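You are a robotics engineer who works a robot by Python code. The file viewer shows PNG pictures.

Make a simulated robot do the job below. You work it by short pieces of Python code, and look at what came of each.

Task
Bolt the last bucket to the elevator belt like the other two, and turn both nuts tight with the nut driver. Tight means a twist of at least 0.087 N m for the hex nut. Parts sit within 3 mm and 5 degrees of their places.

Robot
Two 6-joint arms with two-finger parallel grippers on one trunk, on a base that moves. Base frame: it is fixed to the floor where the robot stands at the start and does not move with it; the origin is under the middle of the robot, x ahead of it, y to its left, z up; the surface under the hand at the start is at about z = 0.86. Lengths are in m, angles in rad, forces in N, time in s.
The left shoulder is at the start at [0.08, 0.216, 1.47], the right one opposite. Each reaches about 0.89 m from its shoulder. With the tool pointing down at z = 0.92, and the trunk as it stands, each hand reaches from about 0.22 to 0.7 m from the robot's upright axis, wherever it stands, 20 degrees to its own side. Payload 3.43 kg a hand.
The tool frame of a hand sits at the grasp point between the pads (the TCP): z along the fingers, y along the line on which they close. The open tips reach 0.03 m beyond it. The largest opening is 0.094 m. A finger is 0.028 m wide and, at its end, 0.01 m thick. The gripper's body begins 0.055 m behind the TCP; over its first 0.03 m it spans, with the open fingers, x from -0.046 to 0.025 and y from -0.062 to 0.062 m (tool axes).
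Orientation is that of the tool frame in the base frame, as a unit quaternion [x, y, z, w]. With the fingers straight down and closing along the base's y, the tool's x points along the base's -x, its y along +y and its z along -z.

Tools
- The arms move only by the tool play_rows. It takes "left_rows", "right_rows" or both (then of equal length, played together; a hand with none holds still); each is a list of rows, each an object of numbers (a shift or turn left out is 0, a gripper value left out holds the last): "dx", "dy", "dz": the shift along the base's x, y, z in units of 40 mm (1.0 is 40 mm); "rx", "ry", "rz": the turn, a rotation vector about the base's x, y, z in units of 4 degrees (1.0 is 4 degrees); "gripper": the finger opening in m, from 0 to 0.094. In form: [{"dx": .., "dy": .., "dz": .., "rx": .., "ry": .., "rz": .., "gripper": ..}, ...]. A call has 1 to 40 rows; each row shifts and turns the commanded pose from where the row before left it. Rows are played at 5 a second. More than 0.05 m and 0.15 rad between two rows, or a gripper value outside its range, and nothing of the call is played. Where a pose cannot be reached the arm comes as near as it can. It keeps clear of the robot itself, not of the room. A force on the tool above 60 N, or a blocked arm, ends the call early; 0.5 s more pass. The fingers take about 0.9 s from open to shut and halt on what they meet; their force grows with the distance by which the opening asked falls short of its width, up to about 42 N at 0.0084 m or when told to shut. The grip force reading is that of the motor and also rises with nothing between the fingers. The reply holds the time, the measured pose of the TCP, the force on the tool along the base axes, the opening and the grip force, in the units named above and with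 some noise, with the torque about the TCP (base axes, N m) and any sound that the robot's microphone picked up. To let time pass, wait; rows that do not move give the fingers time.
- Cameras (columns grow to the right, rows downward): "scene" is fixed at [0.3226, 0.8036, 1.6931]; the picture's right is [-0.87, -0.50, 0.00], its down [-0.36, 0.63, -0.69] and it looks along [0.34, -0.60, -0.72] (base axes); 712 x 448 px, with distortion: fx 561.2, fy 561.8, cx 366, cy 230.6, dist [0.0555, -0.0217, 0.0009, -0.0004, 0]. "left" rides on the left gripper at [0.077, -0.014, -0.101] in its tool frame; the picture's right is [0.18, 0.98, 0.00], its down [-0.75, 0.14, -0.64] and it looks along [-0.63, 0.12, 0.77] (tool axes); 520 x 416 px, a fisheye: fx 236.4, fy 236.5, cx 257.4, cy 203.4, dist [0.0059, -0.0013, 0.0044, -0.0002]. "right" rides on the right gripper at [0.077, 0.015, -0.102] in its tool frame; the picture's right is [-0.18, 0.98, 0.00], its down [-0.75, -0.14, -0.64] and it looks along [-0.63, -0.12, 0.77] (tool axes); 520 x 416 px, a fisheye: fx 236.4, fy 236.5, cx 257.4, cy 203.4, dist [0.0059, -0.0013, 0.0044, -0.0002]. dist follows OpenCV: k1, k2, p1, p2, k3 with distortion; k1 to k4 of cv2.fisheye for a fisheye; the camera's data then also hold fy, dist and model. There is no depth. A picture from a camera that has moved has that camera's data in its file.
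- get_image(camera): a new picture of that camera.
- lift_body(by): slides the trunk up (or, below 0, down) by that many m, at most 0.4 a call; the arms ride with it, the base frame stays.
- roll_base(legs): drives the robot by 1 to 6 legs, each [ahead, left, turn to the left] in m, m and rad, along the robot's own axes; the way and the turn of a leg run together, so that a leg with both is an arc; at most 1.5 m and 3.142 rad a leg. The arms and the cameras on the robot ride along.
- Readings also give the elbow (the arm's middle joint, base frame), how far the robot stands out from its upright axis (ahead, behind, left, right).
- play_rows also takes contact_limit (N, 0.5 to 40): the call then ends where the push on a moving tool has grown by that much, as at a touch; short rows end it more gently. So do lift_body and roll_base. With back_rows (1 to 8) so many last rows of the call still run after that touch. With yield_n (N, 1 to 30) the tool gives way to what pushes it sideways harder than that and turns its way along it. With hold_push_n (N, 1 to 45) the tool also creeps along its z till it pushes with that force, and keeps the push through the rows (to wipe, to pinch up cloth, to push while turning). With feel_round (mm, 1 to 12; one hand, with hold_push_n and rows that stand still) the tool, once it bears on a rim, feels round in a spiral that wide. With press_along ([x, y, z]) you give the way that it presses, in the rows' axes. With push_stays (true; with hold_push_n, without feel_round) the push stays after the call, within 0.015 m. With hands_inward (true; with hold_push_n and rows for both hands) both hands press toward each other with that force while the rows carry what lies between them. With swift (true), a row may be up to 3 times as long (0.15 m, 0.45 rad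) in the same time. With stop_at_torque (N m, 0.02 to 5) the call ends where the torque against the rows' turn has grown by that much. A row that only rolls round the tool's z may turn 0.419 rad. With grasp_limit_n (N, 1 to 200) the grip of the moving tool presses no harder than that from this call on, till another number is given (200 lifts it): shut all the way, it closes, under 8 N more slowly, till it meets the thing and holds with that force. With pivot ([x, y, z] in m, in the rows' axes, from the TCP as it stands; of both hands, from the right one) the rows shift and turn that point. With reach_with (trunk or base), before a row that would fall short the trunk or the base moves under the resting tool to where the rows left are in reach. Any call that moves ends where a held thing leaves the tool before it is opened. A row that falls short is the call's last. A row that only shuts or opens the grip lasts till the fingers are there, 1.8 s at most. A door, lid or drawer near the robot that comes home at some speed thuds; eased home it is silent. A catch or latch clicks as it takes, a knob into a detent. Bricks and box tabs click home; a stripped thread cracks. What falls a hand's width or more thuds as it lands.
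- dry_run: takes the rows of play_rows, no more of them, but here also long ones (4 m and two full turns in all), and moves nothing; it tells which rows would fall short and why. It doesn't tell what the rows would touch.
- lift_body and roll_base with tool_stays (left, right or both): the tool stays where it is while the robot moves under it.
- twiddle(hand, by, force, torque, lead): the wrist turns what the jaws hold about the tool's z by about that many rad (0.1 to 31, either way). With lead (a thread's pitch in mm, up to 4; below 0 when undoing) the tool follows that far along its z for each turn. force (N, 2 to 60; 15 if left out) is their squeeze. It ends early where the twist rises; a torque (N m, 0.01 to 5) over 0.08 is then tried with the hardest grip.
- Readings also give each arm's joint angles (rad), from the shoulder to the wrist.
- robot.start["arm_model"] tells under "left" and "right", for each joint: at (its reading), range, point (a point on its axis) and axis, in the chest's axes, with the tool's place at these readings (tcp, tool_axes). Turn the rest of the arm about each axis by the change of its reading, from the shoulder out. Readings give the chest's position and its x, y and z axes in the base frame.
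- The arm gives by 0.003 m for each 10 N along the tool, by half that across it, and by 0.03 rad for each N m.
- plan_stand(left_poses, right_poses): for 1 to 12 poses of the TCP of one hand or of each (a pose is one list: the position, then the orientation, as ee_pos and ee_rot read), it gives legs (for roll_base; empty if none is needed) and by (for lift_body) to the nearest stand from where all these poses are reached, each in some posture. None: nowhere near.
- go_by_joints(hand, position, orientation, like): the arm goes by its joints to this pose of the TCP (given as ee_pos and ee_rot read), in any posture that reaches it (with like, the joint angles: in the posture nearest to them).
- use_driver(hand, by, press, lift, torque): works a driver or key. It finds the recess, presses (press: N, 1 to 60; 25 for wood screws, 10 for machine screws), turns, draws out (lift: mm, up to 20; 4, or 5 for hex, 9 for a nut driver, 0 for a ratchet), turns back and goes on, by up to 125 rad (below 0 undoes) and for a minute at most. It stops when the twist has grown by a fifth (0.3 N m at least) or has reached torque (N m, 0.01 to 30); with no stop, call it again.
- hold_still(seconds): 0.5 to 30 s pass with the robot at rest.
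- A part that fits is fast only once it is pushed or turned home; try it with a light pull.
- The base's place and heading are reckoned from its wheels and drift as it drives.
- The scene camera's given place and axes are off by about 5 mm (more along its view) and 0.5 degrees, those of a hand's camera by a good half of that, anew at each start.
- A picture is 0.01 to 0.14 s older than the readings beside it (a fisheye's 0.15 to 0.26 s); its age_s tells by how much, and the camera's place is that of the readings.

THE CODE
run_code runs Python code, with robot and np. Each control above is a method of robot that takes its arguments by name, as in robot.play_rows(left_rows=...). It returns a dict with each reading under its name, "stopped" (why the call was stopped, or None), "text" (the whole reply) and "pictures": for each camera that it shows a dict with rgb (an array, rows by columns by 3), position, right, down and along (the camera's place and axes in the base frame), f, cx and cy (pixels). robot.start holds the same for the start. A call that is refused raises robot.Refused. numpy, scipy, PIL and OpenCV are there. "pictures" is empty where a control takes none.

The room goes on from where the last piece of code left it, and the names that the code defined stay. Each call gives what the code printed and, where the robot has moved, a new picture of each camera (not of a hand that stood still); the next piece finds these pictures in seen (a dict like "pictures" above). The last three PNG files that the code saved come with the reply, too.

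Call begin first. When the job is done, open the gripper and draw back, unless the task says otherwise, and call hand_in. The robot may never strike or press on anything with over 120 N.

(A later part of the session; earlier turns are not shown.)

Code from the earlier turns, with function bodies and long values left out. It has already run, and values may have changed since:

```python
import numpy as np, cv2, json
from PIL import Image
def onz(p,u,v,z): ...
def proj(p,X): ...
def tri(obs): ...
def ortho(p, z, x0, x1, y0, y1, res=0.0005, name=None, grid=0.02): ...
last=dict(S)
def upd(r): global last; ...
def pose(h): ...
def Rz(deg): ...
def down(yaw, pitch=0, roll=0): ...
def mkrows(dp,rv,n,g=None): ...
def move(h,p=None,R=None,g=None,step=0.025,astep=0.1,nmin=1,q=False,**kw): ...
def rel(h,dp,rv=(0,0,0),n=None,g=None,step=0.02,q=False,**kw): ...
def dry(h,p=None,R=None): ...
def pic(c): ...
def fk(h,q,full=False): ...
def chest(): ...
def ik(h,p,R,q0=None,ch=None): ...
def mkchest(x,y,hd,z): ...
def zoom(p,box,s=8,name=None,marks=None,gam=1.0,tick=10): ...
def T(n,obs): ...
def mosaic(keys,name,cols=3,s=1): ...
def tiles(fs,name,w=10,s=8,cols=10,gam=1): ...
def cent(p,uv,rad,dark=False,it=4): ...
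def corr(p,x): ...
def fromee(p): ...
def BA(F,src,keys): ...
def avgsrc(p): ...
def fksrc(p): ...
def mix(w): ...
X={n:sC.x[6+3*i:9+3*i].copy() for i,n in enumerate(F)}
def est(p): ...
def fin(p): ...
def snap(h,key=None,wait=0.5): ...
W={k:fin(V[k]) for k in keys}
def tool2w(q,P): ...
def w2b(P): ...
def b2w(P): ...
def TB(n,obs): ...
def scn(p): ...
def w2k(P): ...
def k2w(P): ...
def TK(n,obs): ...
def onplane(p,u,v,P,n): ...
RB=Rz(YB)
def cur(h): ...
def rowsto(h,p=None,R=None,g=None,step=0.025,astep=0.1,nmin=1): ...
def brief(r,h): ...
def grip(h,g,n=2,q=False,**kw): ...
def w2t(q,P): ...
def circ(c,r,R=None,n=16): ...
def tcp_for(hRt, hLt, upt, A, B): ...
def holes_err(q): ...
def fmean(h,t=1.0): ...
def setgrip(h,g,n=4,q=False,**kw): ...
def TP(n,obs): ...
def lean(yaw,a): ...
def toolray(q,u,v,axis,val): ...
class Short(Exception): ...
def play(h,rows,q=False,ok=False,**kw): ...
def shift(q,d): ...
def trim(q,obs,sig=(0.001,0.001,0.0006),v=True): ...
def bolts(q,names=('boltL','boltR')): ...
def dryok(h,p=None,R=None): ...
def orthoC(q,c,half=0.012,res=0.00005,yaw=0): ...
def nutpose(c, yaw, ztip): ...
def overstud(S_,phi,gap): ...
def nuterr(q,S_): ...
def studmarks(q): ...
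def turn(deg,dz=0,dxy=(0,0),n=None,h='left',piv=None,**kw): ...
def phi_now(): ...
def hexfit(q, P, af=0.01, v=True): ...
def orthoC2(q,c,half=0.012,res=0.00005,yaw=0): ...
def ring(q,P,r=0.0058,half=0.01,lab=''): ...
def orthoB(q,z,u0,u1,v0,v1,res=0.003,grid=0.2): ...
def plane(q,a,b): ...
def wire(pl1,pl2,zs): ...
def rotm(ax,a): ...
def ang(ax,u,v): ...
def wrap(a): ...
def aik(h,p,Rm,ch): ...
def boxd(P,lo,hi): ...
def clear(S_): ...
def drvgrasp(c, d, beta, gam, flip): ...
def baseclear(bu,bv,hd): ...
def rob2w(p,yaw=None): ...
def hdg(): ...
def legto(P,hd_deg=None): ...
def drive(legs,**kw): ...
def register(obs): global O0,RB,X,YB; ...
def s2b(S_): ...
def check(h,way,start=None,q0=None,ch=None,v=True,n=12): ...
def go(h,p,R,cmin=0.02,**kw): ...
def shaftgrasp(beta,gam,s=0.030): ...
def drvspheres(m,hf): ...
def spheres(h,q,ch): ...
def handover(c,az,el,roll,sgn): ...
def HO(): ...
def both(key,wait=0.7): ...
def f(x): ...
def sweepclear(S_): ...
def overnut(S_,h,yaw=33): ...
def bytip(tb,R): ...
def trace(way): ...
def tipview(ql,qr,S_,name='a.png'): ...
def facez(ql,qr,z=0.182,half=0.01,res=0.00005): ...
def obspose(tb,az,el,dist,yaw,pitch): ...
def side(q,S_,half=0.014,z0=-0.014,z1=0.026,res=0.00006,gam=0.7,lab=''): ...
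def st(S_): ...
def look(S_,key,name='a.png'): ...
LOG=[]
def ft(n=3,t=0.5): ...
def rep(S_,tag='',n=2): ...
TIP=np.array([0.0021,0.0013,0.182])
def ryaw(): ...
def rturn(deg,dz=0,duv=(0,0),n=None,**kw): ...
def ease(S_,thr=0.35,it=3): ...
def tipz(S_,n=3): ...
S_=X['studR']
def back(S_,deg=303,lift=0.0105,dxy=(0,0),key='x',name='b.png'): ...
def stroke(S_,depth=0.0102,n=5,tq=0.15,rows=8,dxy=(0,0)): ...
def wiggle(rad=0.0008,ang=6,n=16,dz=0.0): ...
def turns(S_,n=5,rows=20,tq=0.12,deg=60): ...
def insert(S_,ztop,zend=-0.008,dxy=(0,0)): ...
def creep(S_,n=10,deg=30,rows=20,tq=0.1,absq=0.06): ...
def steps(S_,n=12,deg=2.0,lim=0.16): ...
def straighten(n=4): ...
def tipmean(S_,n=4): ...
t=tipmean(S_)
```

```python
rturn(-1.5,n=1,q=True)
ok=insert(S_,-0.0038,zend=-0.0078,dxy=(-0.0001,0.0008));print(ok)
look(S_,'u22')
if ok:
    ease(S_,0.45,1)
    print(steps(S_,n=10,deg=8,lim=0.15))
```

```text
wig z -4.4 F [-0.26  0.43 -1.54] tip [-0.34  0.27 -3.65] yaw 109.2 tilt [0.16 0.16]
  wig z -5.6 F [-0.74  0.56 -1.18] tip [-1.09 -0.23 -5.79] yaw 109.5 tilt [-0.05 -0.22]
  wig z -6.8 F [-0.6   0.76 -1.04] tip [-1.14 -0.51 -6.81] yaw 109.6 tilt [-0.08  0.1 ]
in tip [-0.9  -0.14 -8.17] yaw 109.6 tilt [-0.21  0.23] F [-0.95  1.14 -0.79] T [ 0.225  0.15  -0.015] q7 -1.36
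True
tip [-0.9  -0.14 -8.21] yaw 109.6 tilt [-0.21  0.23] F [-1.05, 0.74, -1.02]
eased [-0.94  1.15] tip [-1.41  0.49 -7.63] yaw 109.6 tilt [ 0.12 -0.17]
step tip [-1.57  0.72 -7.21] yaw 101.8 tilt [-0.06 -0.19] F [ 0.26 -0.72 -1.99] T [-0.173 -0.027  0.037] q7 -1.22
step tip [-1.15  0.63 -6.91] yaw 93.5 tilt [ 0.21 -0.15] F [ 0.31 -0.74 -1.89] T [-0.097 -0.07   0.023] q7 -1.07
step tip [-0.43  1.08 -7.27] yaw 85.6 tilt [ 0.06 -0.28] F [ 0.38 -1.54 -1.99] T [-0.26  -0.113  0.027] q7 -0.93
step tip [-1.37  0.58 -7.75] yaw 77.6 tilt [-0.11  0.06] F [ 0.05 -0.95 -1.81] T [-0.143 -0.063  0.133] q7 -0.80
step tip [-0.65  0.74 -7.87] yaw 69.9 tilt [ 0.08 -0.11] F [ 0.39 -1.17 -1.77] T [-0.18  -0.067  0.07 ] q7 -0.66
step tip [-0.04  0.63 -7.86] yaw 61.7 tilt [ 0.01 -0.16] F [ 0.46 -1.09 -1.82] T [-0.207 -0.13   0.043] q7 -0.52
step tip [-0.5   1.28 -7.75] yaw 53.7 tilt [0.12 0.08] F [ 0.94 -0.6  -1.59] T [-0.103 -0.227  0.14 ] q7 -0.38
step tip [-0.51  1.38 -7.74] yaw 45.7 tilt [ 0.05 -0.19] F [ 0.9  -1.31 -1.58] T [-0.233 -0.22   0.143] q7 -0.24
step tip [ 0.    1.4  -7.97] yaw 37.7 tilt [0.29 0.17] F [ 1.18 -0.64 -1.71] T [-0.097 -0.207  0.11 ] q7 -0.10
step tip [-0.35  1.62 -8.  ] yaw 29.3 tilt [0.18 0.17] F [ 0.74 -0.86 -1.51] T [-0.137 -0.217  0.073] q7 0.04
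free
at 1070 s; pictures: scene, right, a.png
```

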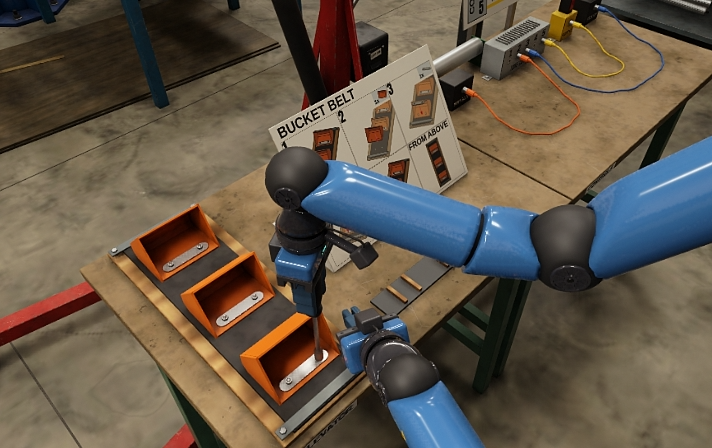

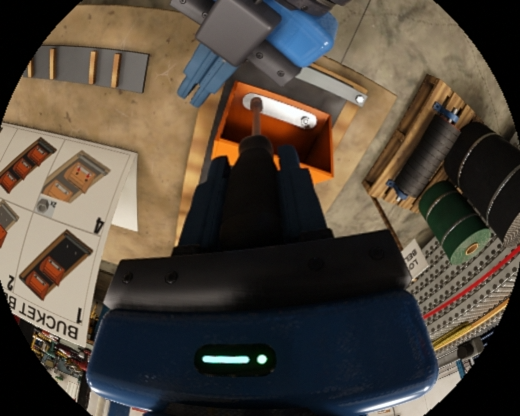

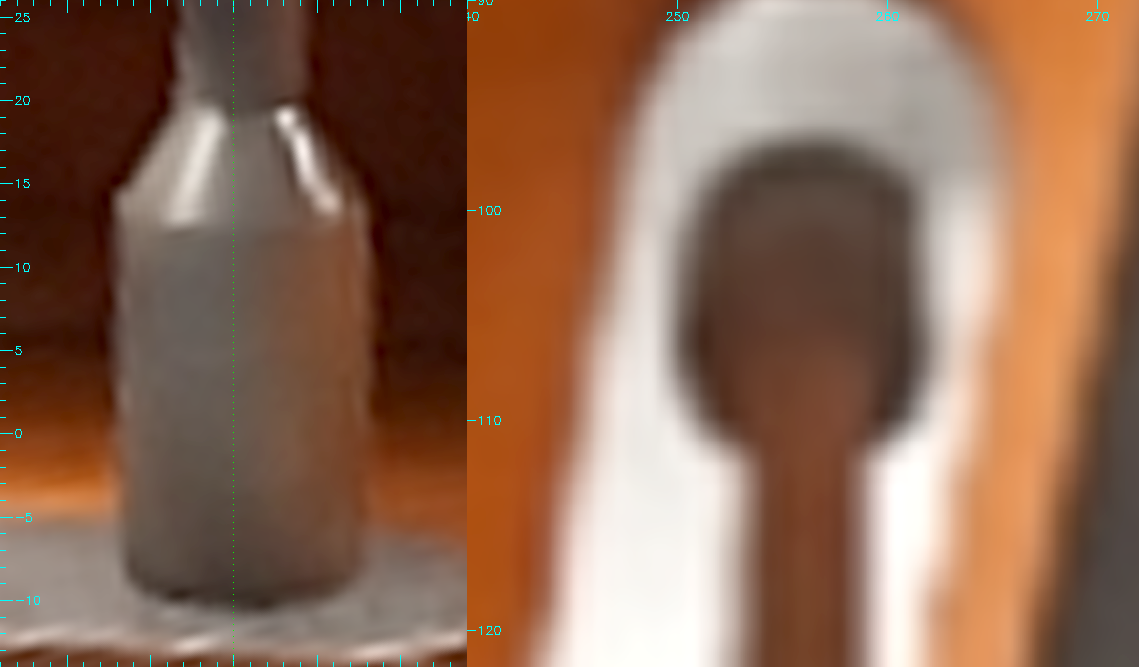

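```python
def fine(S_,n=10,deg=1.5,lim=0.17):
    out=[]
    for i in range(n):
        if last['right_joint angles'][6]+np.radians(deg)>2.93: break
        rturn(-deg,n=3,q=True)
        F,Tq=ft(4);out.append((round(ryaw(),1),round(Tq[2],3)))
        if Tq[2]>lim: break
    print(out,st(S_),F.round(2));return out
fine(S_,12);
```

```text
[(np.float64(27.9), np.float64(0.02)), (np.float64(26.1), np.float64(0.055)), (np.float64(24.8), np.float64(0.045)), (np.float64(23.8), np.float64(0.048)), (np.float64(22.1), np.float64(0.112)), (np.float64(20.5), np.float64(0.125)), (np.float64(19.0), np.float64(0.088)), (np.float64(17.4), np.float64(0.138)), (np.float64(16.4), np.float64(0.262))] tip [-0.68  1.41 -7.92] yaw 16.4 tilt [0.34 0.  ] [ 1.   -1.33 -1.56]
at 1098 s; pictures: scene, right
```

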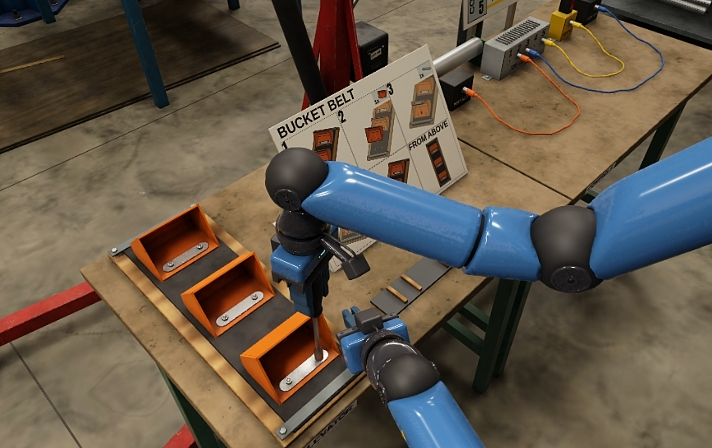

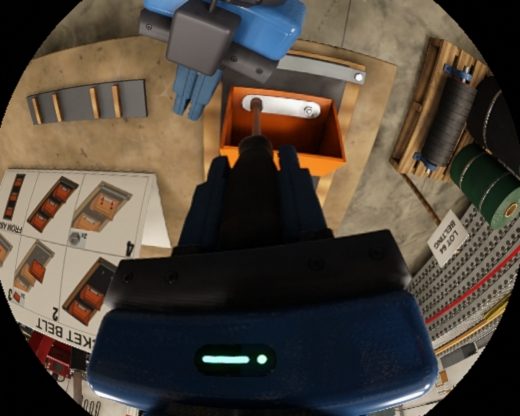

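```python
for i in range(3):
    F,Tq=ft(5);print(Tq.round(3),round(ryaw(),2))
print(last['text']);print([k for k in last.keys()])
```

```text
[-0.114 -0.22   0.292] 16.24
[-0.174 -0.19   0.272] 16.3
[-0.124 -0.224  0.282] 16.25
time: 1106.3
left_ee_pos: [0.5938, 0.3565, 0.9608]
left_ee_rot: [0.273, 0.822, -0.159, 0.474]
left_wrist_force: [0.2, 0.2, -0.1]
left_mean force: [-0.24, 0.39, -0.07]
left_wrist_torque: [0.03, -0.01, 0.03]
left_opening: 0.0042
left_gripper_force: 0.1
left_joint angles: [-0.468, -0.024, 0.0, 1.464, 0.014, -0.393, -0.012]
left_elbow: [0.2035, 0.6495, 1.1421]
right_ee_pos: [0.6409, 0.4044, 1.0677]
right_ee_rot: [-0.012, 1.0, 0.0, 0.003]
right_wrist_force: [0.6, -2.0, -1.0]
right_mean force: [1.11, -1.48, -1.2]
right_wrist_torque: [-0.13, -0.17, 0.29]
right_opening: 0.0302
right_gripper_force: 41.9
right_joint angles: [-0.469, 0.616, 0.0, 1.206, -0.003, -1.817, 0.272]
right_elbow: [0.3363, 0.3126, 1.2328]
trunk travel left (down, up): [-0.837, 0.003]
robot x, y, heading: [0.0681, 0.4671, -0.171]
stands out: [0.628, 0.411, 0.352, 0.37]
chest position: [0.0665, 0.4662, 1.5053]
chest axes: [[0.9856, -0.1693, -0.0006], [0.1693, 0.9856, 0.0001], [0.0006, -0.0002, 1.0]]
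['stopped', 'text', 'time', 'left_ee_pos', 'left_ee_rot', 'left_wrist_force', 'left_wrist_torque', 'left_opening', 'left_gripper_force', 'left_joint angles', 'left_elbow', 'right_ee_pos', 'right_ee_rot', 'right_wrist_force', 'right_wrist_torque', 'right_opening', 'right_gripper_force', 'right_joint angles', 'right_elbow', 'trunk travel left (down, up)', 'robot x, y, heading', 'stands out', 'chest position', 'chest axes', 'pictures', 'arm_model', 'left hand out of reach, approached as far as the arm can', "left joints allow a turn about the tool's z of", 'taken', 'left_mean force', 'right_mean force', "right joints allow a turn about the tool's z of", 'stopped in row 9 (left hand)', 'right hand out of reach, approached as far as the arm can', 'stopped in row 8 (left hand)', 'stopped in row 6 (left hand)', 'stopped in row 10 (left hand)', 'stopped in row 12 (left hand)', 'turned', 'stopped in row 8 (right hand)', 'stopped in row 7 (right hand)', 'stopped in row 3 (right hand)']
at 1106 s; pictures: scene
```

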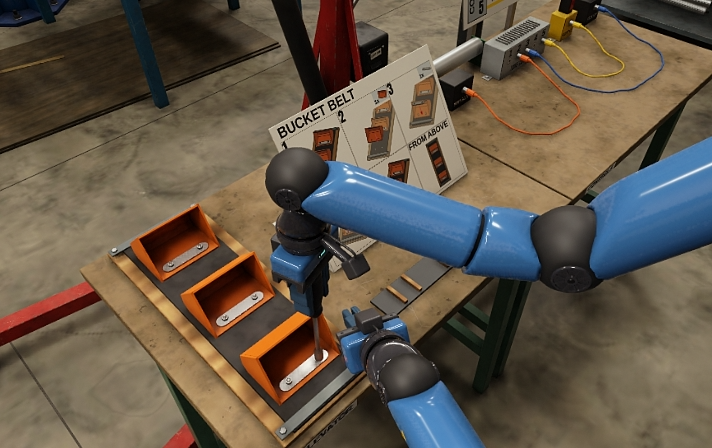

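```python
rturn(2.5,n=3,q=True);rep(S_,'unload')
rel('right',[0.0005,-0.0007,0],n=1,q=True);rep(S_,'eased')
rel('right',[0,0,0.019],n=8,q=True)
ql,qr=look(S_,'u23','b.png')
S_=X['studL'];tbL=w2b(S_)
go('right',*overnut(S_+RB.apply([0.0,0.0003,0]),0.011,yaw=-2),cmin=-1,step=0.008,astep=0.06)
OBSL2=obspose(tbL,-8,18,0.165,-22,60)
go('left',*OBSL2,cmin=0.0,step=0.01)
move('right',*overnut(S_+RB.apply([0.0,0.0003,0]),0.004,yaw=-2),step=0.004)
ql,qr=look(S_,'v0')
```

```text
unload tip [-0.75  1.57 -7.79] yaw 18.5 tilt [ 0.31 -0.13] F [ 1.48 -1.09 -1.64] T [-0.145 -0.26   0.09 ] q7 0.24
eased tip [-0.19  1.73 -7.61] yaw 18.5 tilt [-0.01 -0.11] F [ 0.71 -0.46 -1.6 ] T [-0.085 -0.115  0.1  ] q7 0.23
tip [-0.99  0.52 11.77] yaw 18.3 tilt [-0.25  0.01] F [-0.13, 0.26, -0.78]
  margin 0.14 jump 0.04 clear board/buckets/bench [ 0.203 -0.009  0.045] q [-0.56  0.76  0.    1.01 -0.   -1.77  0.68]
right t1115.1 pos [0.6574 0.4649 1.0882] z [ 0.005 -0.002 -1.   ] y [ 0.284  0.959 -0.   ] F [-0.5, -0.3, -1.1] T [-0.03, -0.01, -0.03] op 0.0302 gf 42.0 stop: None
  margin 1.05 jump 0.04 clear board/buckets/bench [0.257 0.036 0.09 ] q [-0.28 -0.08  0.    1.52  0.4  -0.43 -0.46]
left t1116.9 pos [0.6103 0.4198 0.962 ] z [ 0.692 -0.521 -0.5  ] y [ 0.599  0.8   -0.004] F [0.5, 0.4, 0.1] T [0.03, -0.03, 0.0] op 0.0042 gf 0.0 stop: None
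right t1117.6 pos [0.6591 0.4623 1.0809] z [ 0.001  0.003 -1.   ] y [0.292 0.956 0.003] F [0.2, 0.3, -0.5] T [0.02, 0.0, 0.03] op 0.0302 gf 41.9 stop: None
tip [ 0.98 -0.14  4.56] yaw -2.2 tilt [-0.01  0.2 ] F [0.08, -0.17, -1.3]
at 1118 s; pictures: scene, right, left, b.png, a.png
```

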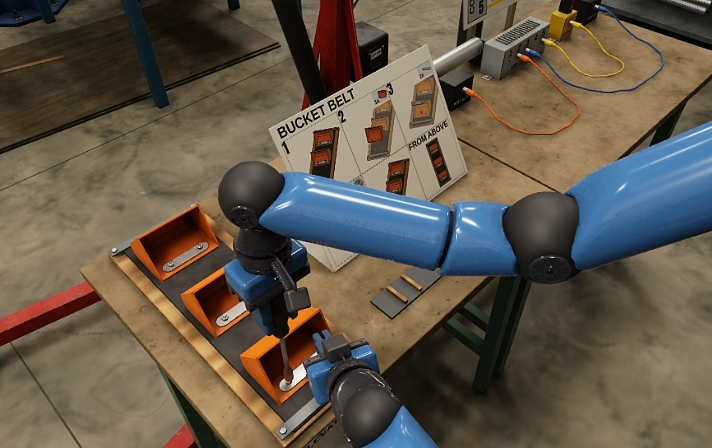

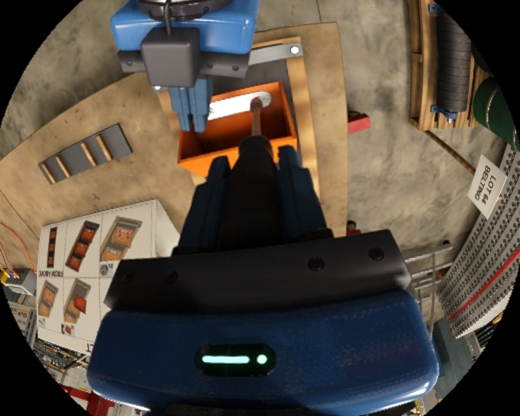

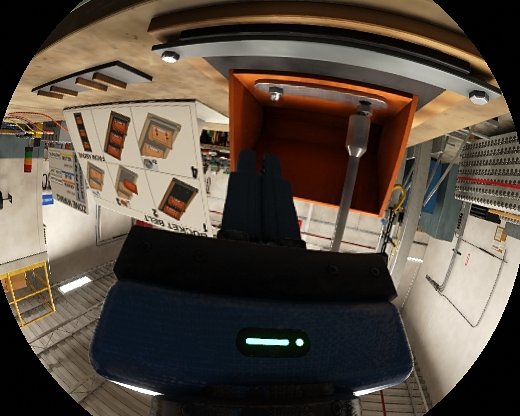

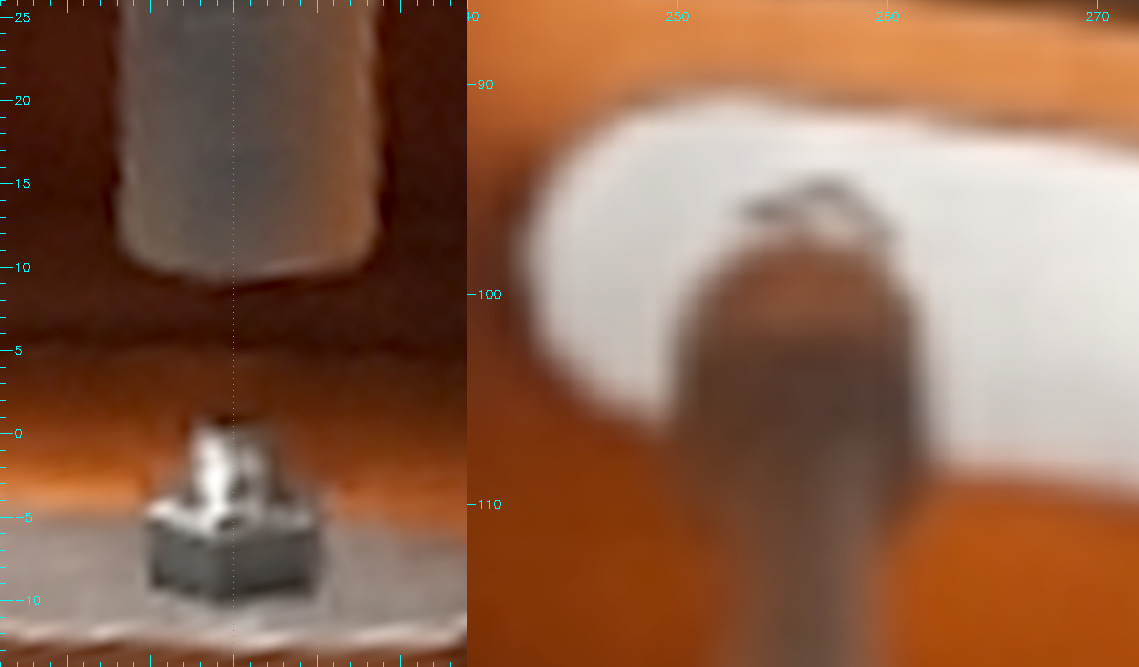

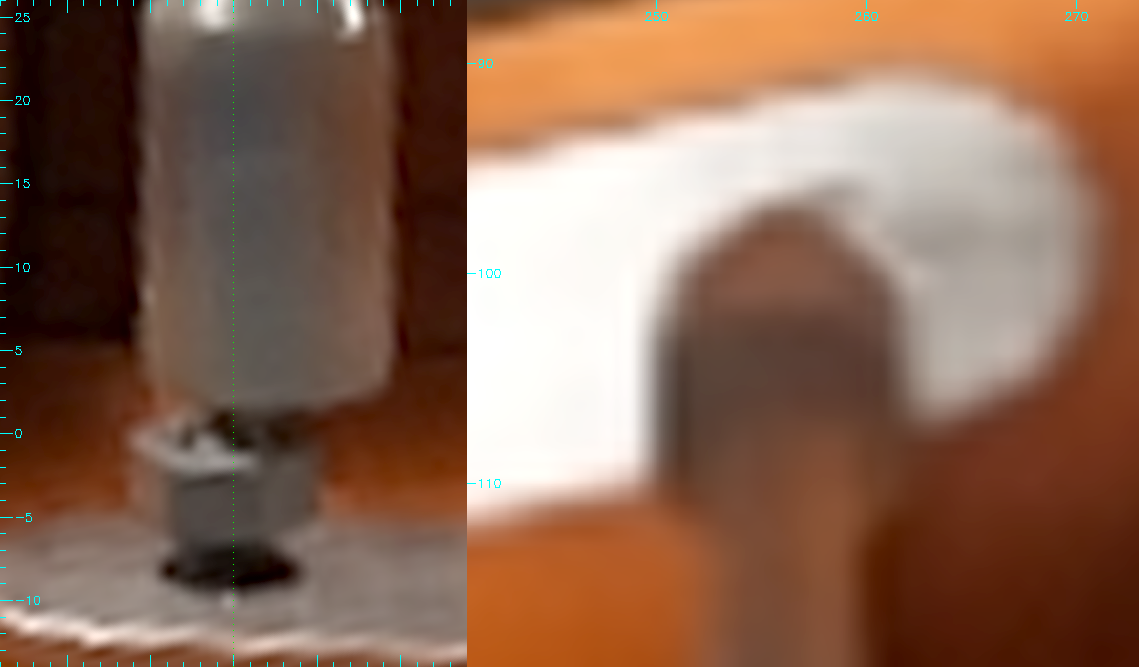

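```python
rturn(-2,duv=(-0.0003,0.0024),n=2,q=True)
ql,qr=look(S_,'v1','b.png')
OBSL1=obspose(tbL,20,18,0.17,-49,60);OBSL=obspose(tbL,45,18,0.165,-72,60)
go('left',*OBSL1,cmin=0.0,step=0.01,q=True)
go('left',*OBSL,cmin=0.0,step=0.01,q=True)
ql,qr=look(S_,'v2')
print(side(ql,S_)[1],tipmean(S_)*1000)
```

```text
tip [0.61 1.97 3.06] yaw -4.1 tilt [-0.12  0.17] F [-0.27, -0.26, -1.18]
  margin 1.04 jump 0.13 clear board/buckets/bench [0.286 0.034 0.083] q [ 0.   -0.03  0.    1.47  1.02 -0.97 -1.35]
  margin 0.60 jump 0.04 clear board/buckets/bench [0.326 0.023 0.061] q [ 0.14  0.18  0.    1.22  1.06 -1.41 -1.68]
tip [0.8  2.55 2.29] yaw -4.1 tilt [-0.13  0.17] F [0.03, -0.3, -1.5]
[-0.7171 -0.697   0.    ] [0.8697 2.7036 2.1129]
at 1125 s; pictures: scene, left, b.png, a.png
```

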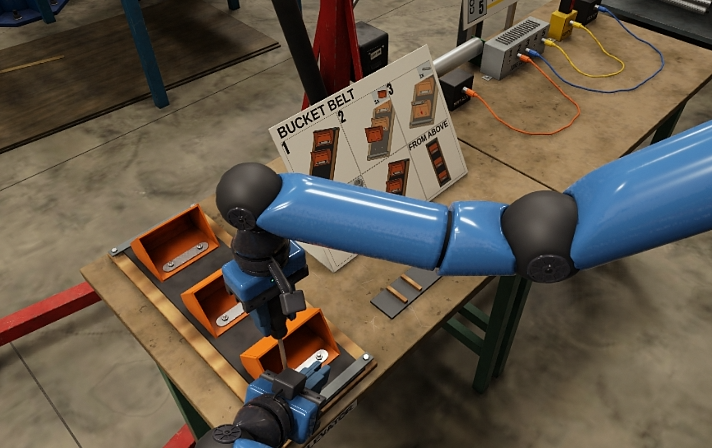

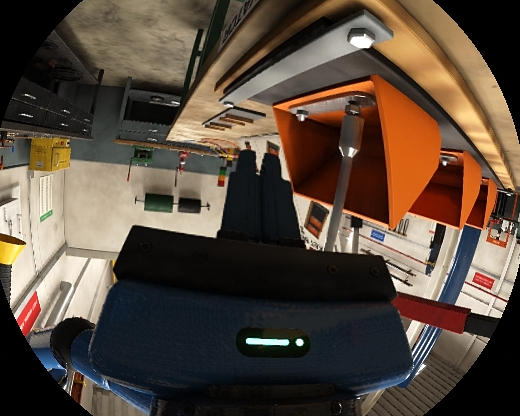

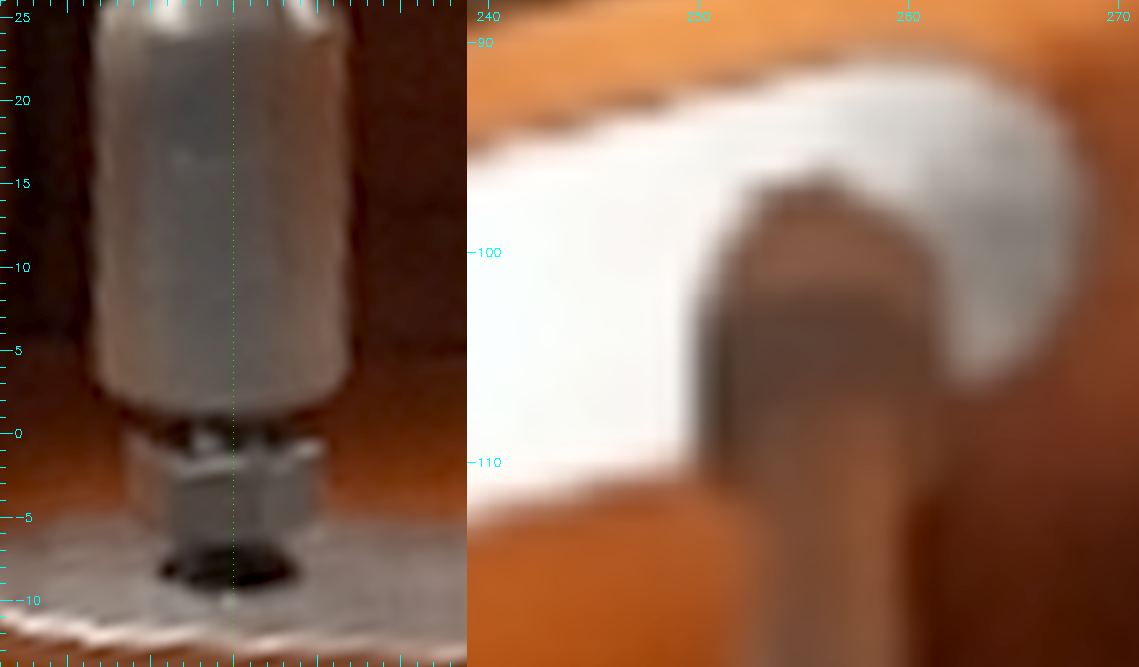

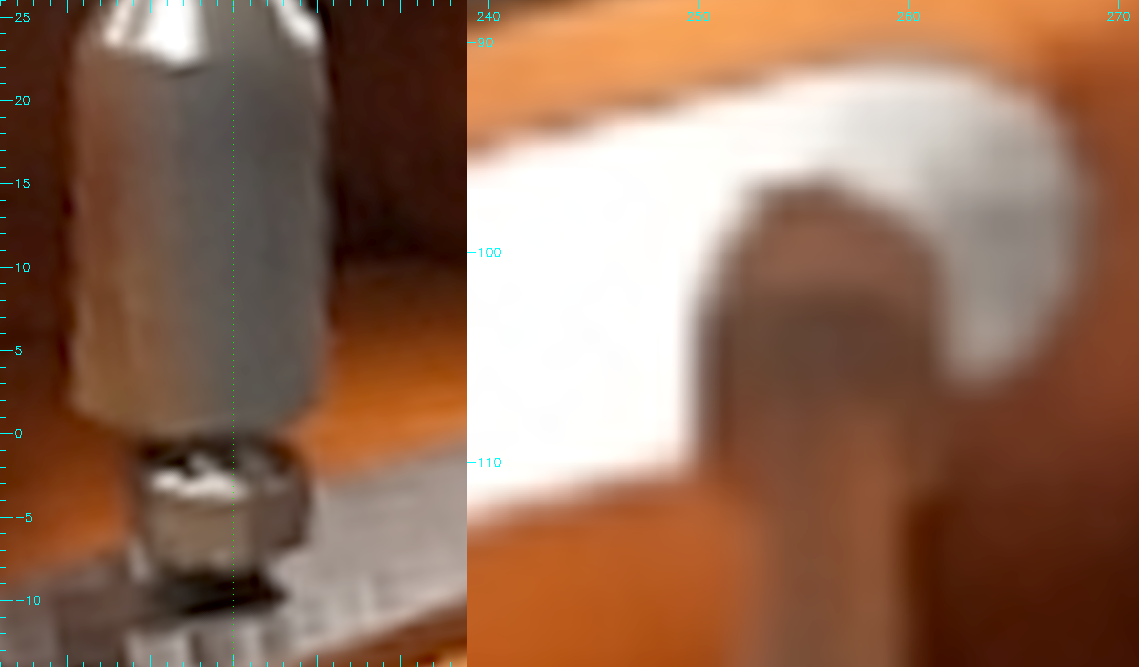

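```python
TIP=np.array([0.0015,0.0002,0.182])
ok=insert(S_,-0.0010,zend=-0.0072,dxy=(-0.0013,-0.00045));print(ok)
look(S_,'v3')
if ok:
    ease(S_,0.45,1);i0=len(LOG);rep(S_,'start')
    print(turns(S_,n=2,rows=8,tq=0.15))
```

```text
wig z -1.6 F [-0.06 -0.3   0.93] tip [-0.39  0.64  0.5 ] yaw -4.4 tilt [0.06 0.04]
  wig z -2.0 F [-0.46 -0.34  3.12] tip [-0.71  0.42  0.24] yaw -4.1 tilt [-0.01  0.17]
  wig z -2.0 F [-0.01  0.22  3.18] tip [-0.68  0.32  0.3 ] yaw -4.3 tilt [-0.13  0.01]
  wig z -2.0 F [-0.06 -0.5   3.48] tip [-1.8  -0.42 -0.  ] yaw -4.0 tilt [-0.27 -0.25]
  wig z -2.0 F [-0.11  0.18  3.48] tip [-1.57  0.11  0.17] yaw -4.1 tilt [-0.27 -0.09]
  wig z -2.0 F [-0.05 -0.41  3.39] tip [-1.31  1.03  0.03] yaw -4.4 tilt [-0.    0.13]
  wig z -2.0 F [-0.22 -0.1   3.88] tip [-1.17  1.08  0.64] yaw -4.3 tilt [-0.15  0.09]
  wig z -2.0 F [-0.02 -0.26  3.66] tip [-1.27  1.15  0.75] yaw -4.6 tilt [-0.25  0.04]
  wig z -2.0 F [-0.15  0.26  3.5 ] tip [-1.13  1.15  0.05] yaw -4.3 tilt [ 0.21 -0.  ]
  wig z -2.0 F [-0.16  0.13  3.89] tip [-1.42  1.   -0.02] yaw -4.5 tilt [-0.1   0.14]
False
tip [-1.41  0.96 -0.02] yaw -4.5 tilt [-0.1   0.14] F [0.07, 0.03, 3.2]
at 1167 s; pictures: scene, a.png
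```

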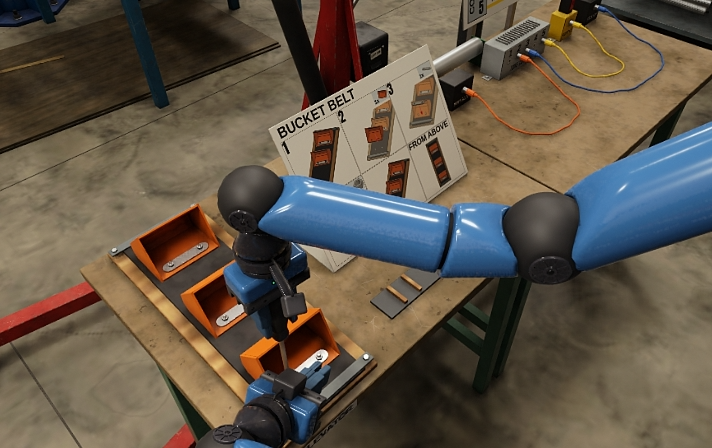

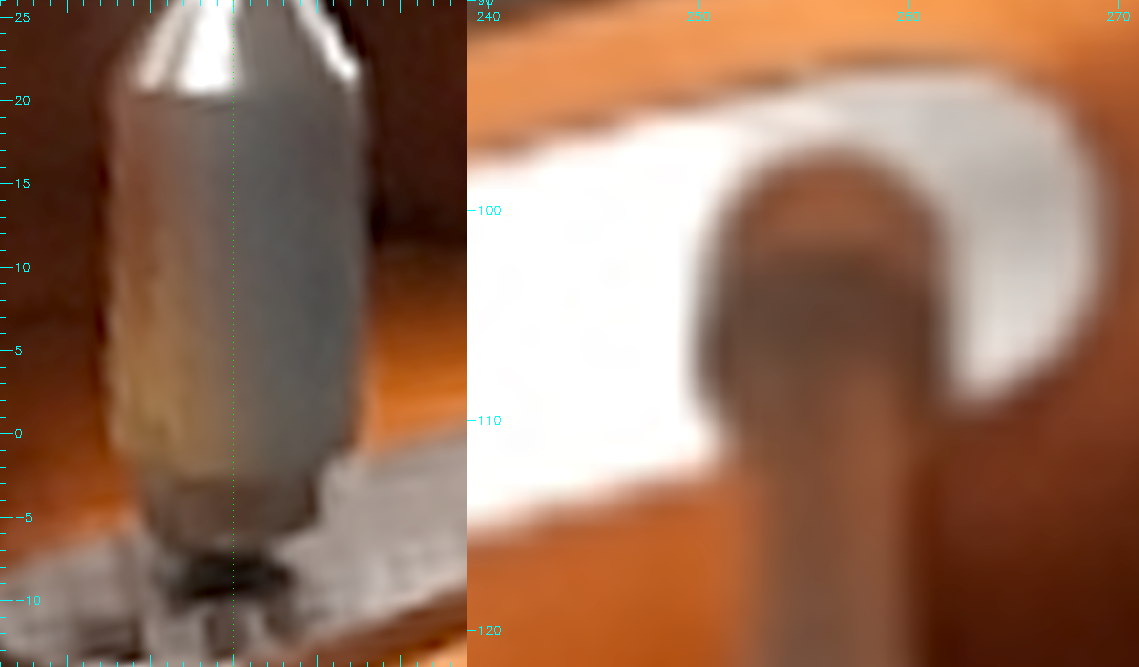

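```python
rel('right',[0,0,0.0045],n=3,q=True)
ql,qr=look(S_,'v4','b.png')
print(tipmean(S_)*1000)
ims=[side(W[k+'l'],S_,half=0.009,z0=-0.012,z1=0.008,res=0.00004,gam=0.6,lab=k)[0] for k in ('v1','v2','v4')]
Image.fromarray(np.hstack(ims)).save('a.png')
```

```text
tip [-0.18  0.99  3.45] yaw -4.5 tilt [-0.07  0.18] F [0.05, 0.03, -1.0]
[0.1532 1.2976 3.3738]
at 1171 s; pictures: scene, b.png, a.png
```

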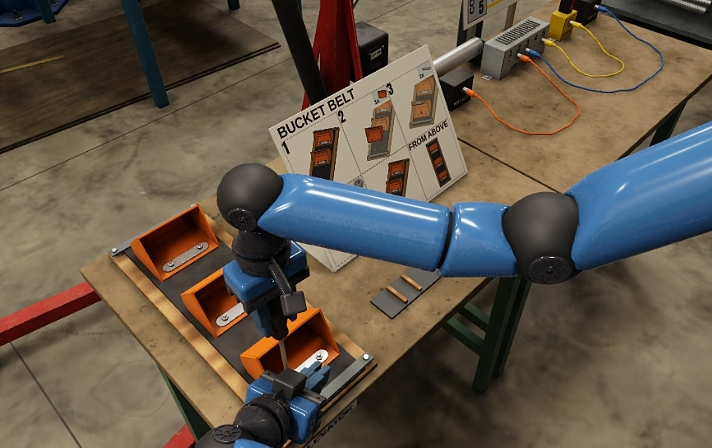

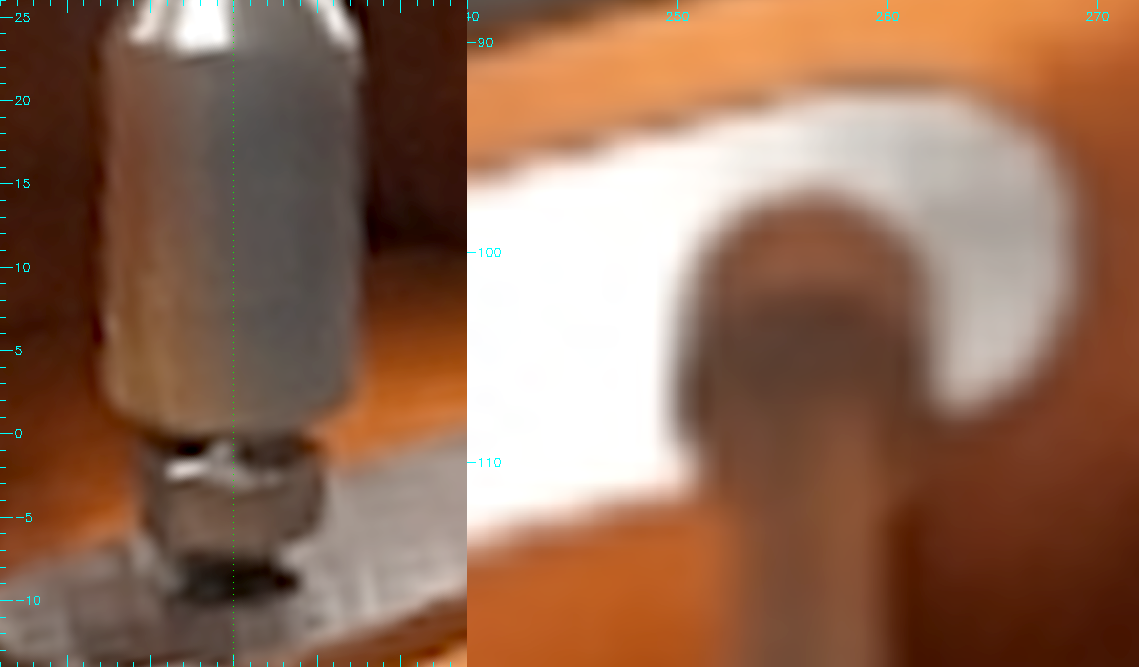

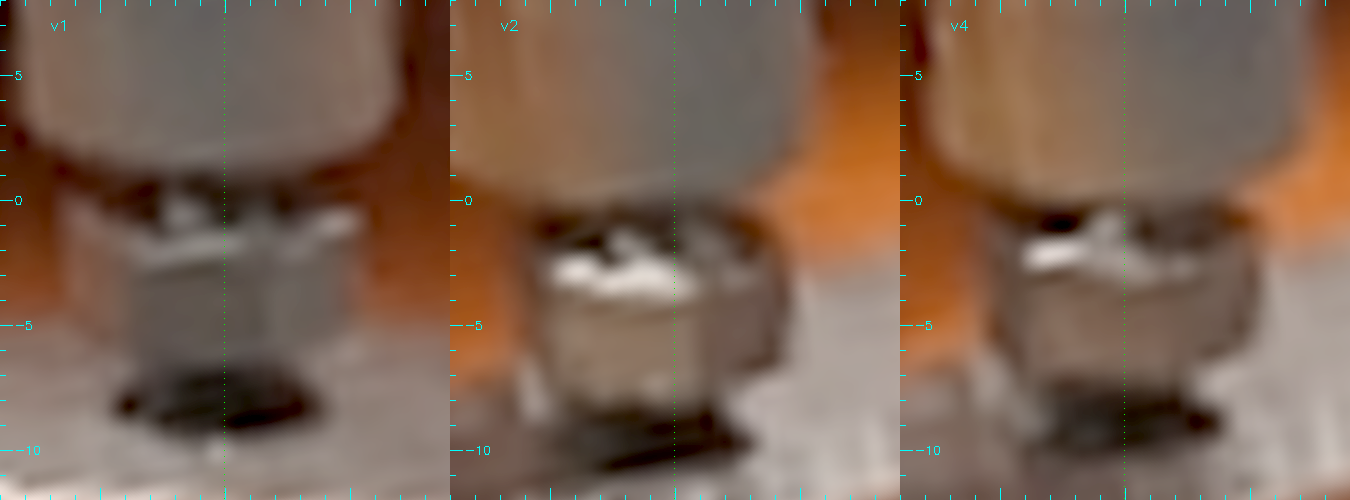

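```python
def insert2(S_,ztop,zend,tries=((0,0,0),(3,0,0),(-6,0,0),(3,0.0005,-0.0005),(0,-0.001,0.001))):
    F0=ft(2)[0][2]
    for da,du,dv in tries:
        z=tipz(S_,2)
        if da or du or dv: rturn(da,duv=(du,dv),n=1,q=True)
        rel('right',[0,0,ztop+0.0007-z],n=4,q=True);z=ztop+0.0007
        for i in range(5):
            dz=-0.0008;wiggle(0.0007,4,12,dz);z+=dz
            F=ft(2)[0];print('  wig z %.1f F'%(z*1000),F.round(2),st(S_))
            if F[2]-F0>2.0: break
        else:
            z=tipz(S_,2)
            r=rel('right',[0,0,min(zend-z,-0.0003)],n=6,contact_limit=5,ok=True,q=True)
            rep(S_,'in');return not r['stopped']
        rel('right',[0,0,0.003],n=2,q=True)
    return False
rturn(3.5,n=1,q=True)
ok=insert2(S_,0.0005,-0.0068,tries=((0,0,0),(3,0,0)));print(ok)
look(S_,'v5');
```

```text
wig z 0.4 F [-0.16 -0.27  1.08] tip [-0.02  1.49  0.76] yaw -0.6 tilt [-0.14  0.09]
  wig z 0.4 F [ 0.08 -0.18  0.24] tip [-0.56  1.18  0.07] yaw 2.2 tilt [-0.03  0.03]
  wig z -0.4 F [0.   0.23 1.38] tip [-1.1   1.09  1.08] yaw 2.3 tilt [-0.19 -0.09]
False
tip [-0.2   1.37  2.64] yaw 2.3 tilt [-0.2  -0.14] F [0.12, -0.02, -1.01]
at 1191 s; pictures: scene, right, a.png
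```

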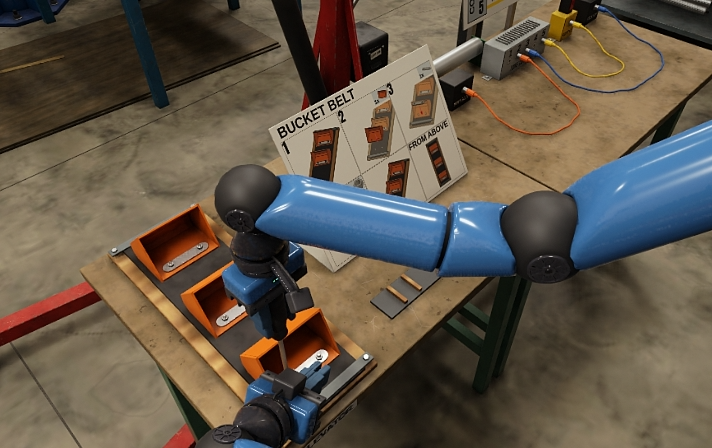

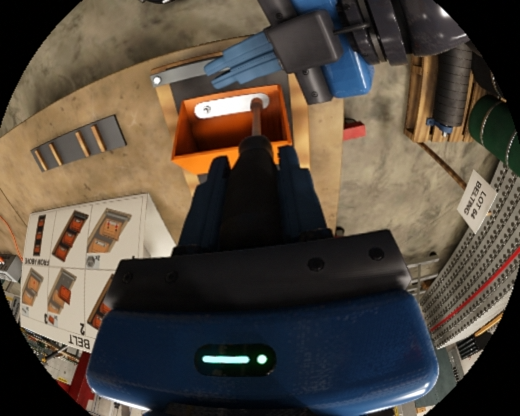

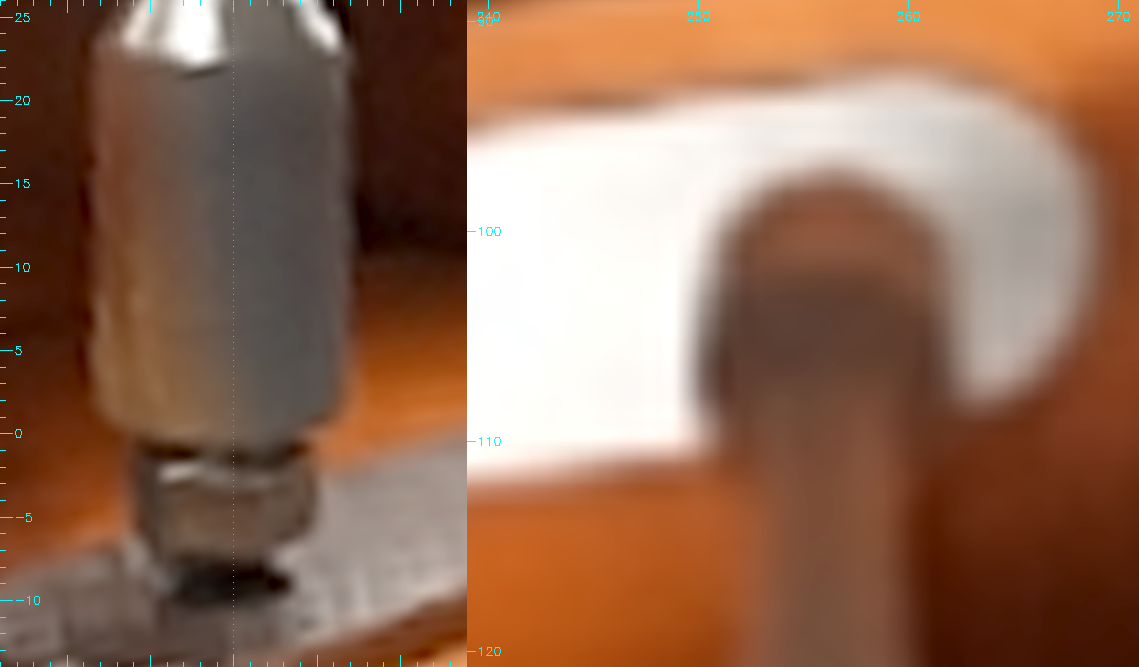

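```python
go('left',*OBSL1,cmin=0.0,step=0.01,q=True)
ql,qr=look(S_,'v6','b.png')
go('left',*OBSL2,cmin=0.0,step=0.01,q=True)
ql,qr=look(S_,'v7','b.png')
ims=[side(W[k+'l'],S_,half=0.009,z0=-0.012,z1=0.008,res=0.00004,gam=0.6,lab=k)[0] for k in ('v5','v6','v7')]
Image.fromarray(np.hstack(ims)).save('a.png')
print([side(W[k+'l'],S_)[1] for k in ('v5','v6','v7')])
```

```text
margin 0.63 jump 0.04 clear board/buckets/bench [0.324 0.021 0.061] q [ 0.   -0.03  0.    1.48  1.02 -0.97 -1.35]
tip [-0.38  1.38  2.75] yaw 2.3 tilt [-0.2  -0.09] F [-0.23, -0.13, -1.36]
  margin 1.04 jump 0.14 clear board/buckets/bench [0.282 0.035 0.085] q [-0.28 -0.08  0.    1.52  0.4  -0.44 -0.46]
tip [-0.23  1.26  2.64] yaw 2.3 tilt [-0.2  -0.14] F [0.31, -0.1, -0.91]
[array([-0.7157, -0.6984,  0.    ]), array([-0.3606, -0.9327,  0.    ]), array([ 0.1319, -0.9913,  0.    ])]
at 1195 s; pictures: scene, left, b.png, a.png
```

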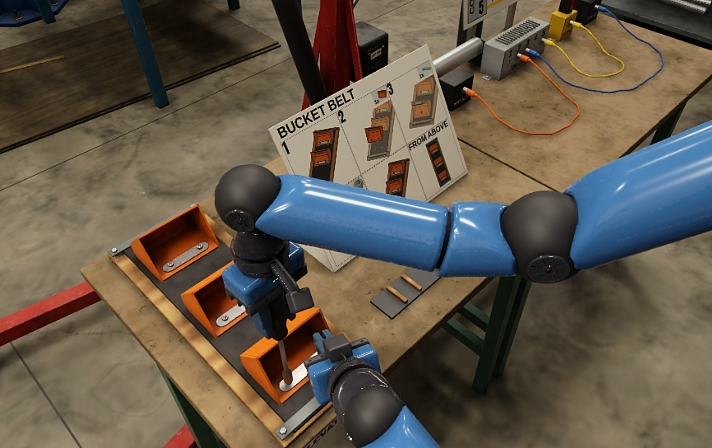

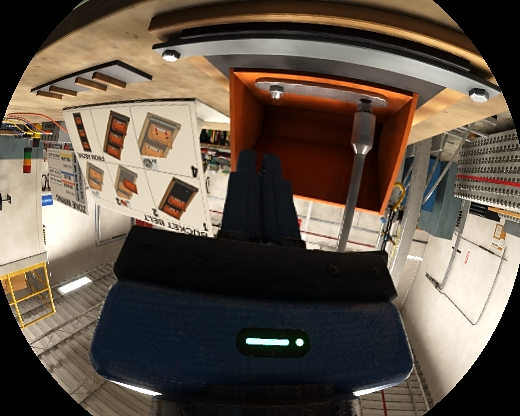

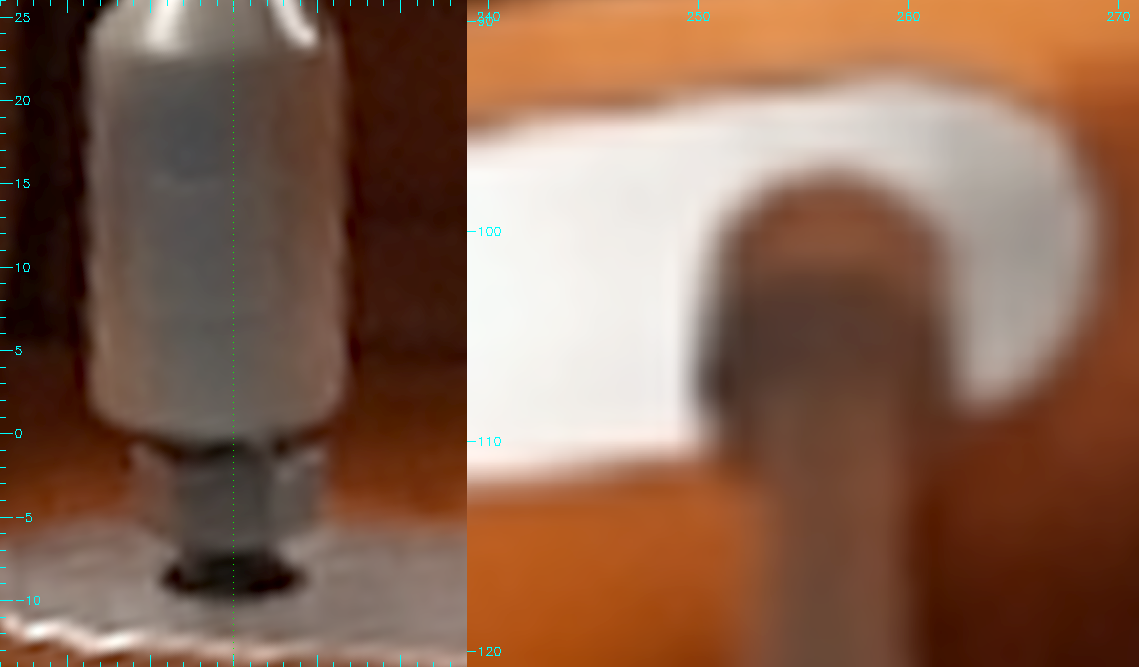

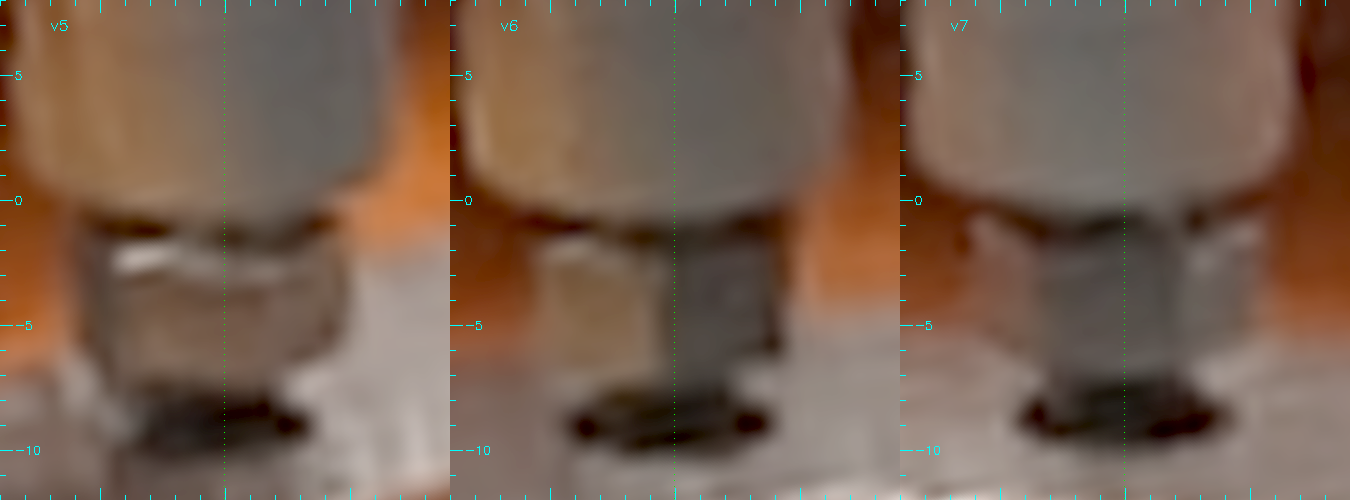

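```python
rturn(-3.5,duv=(0.0002,-0.0006),n=2,q=True)
ql,qr=look(S_,'v8','b.png')
r=rel('right',[0,0,-0.006],n=15,contact_limit=3,ok=True)
ql,qr=look(S_,'v9','c.png')
ims=[side(W[k+'l'],S_,half=0.009,z0=-0.012,z1=0.008,res=0.00004,gam=0.6,lab=k)[0] for k in ('v7','v8','v9')]
Image.fromarray(np.hstack(ims)).save('a.png')
```

```text
tip [-0.04  1.34  4.06] yaw -1.1 tilt [0.17 0.16] F [-0.15, -0.05, -0.93]
right t1199.5 pos [0.6581 0.4646 1.0743] z [ 0.003  0.    -1.   ] y [0.274 0.962 0.001] F [1.7, 0.8, -1.0] T [0.04, -0.19, -0.02] op 0.0302 gf 41.9 stop: None
tip [ 0.7   0.86 -2.63] yaw -1.1 tilt [0.28 0.03] F [0.94, -0.11, -0.61]
at 1200 s; pictures: scene, right, b.png, c.png, a.png
```

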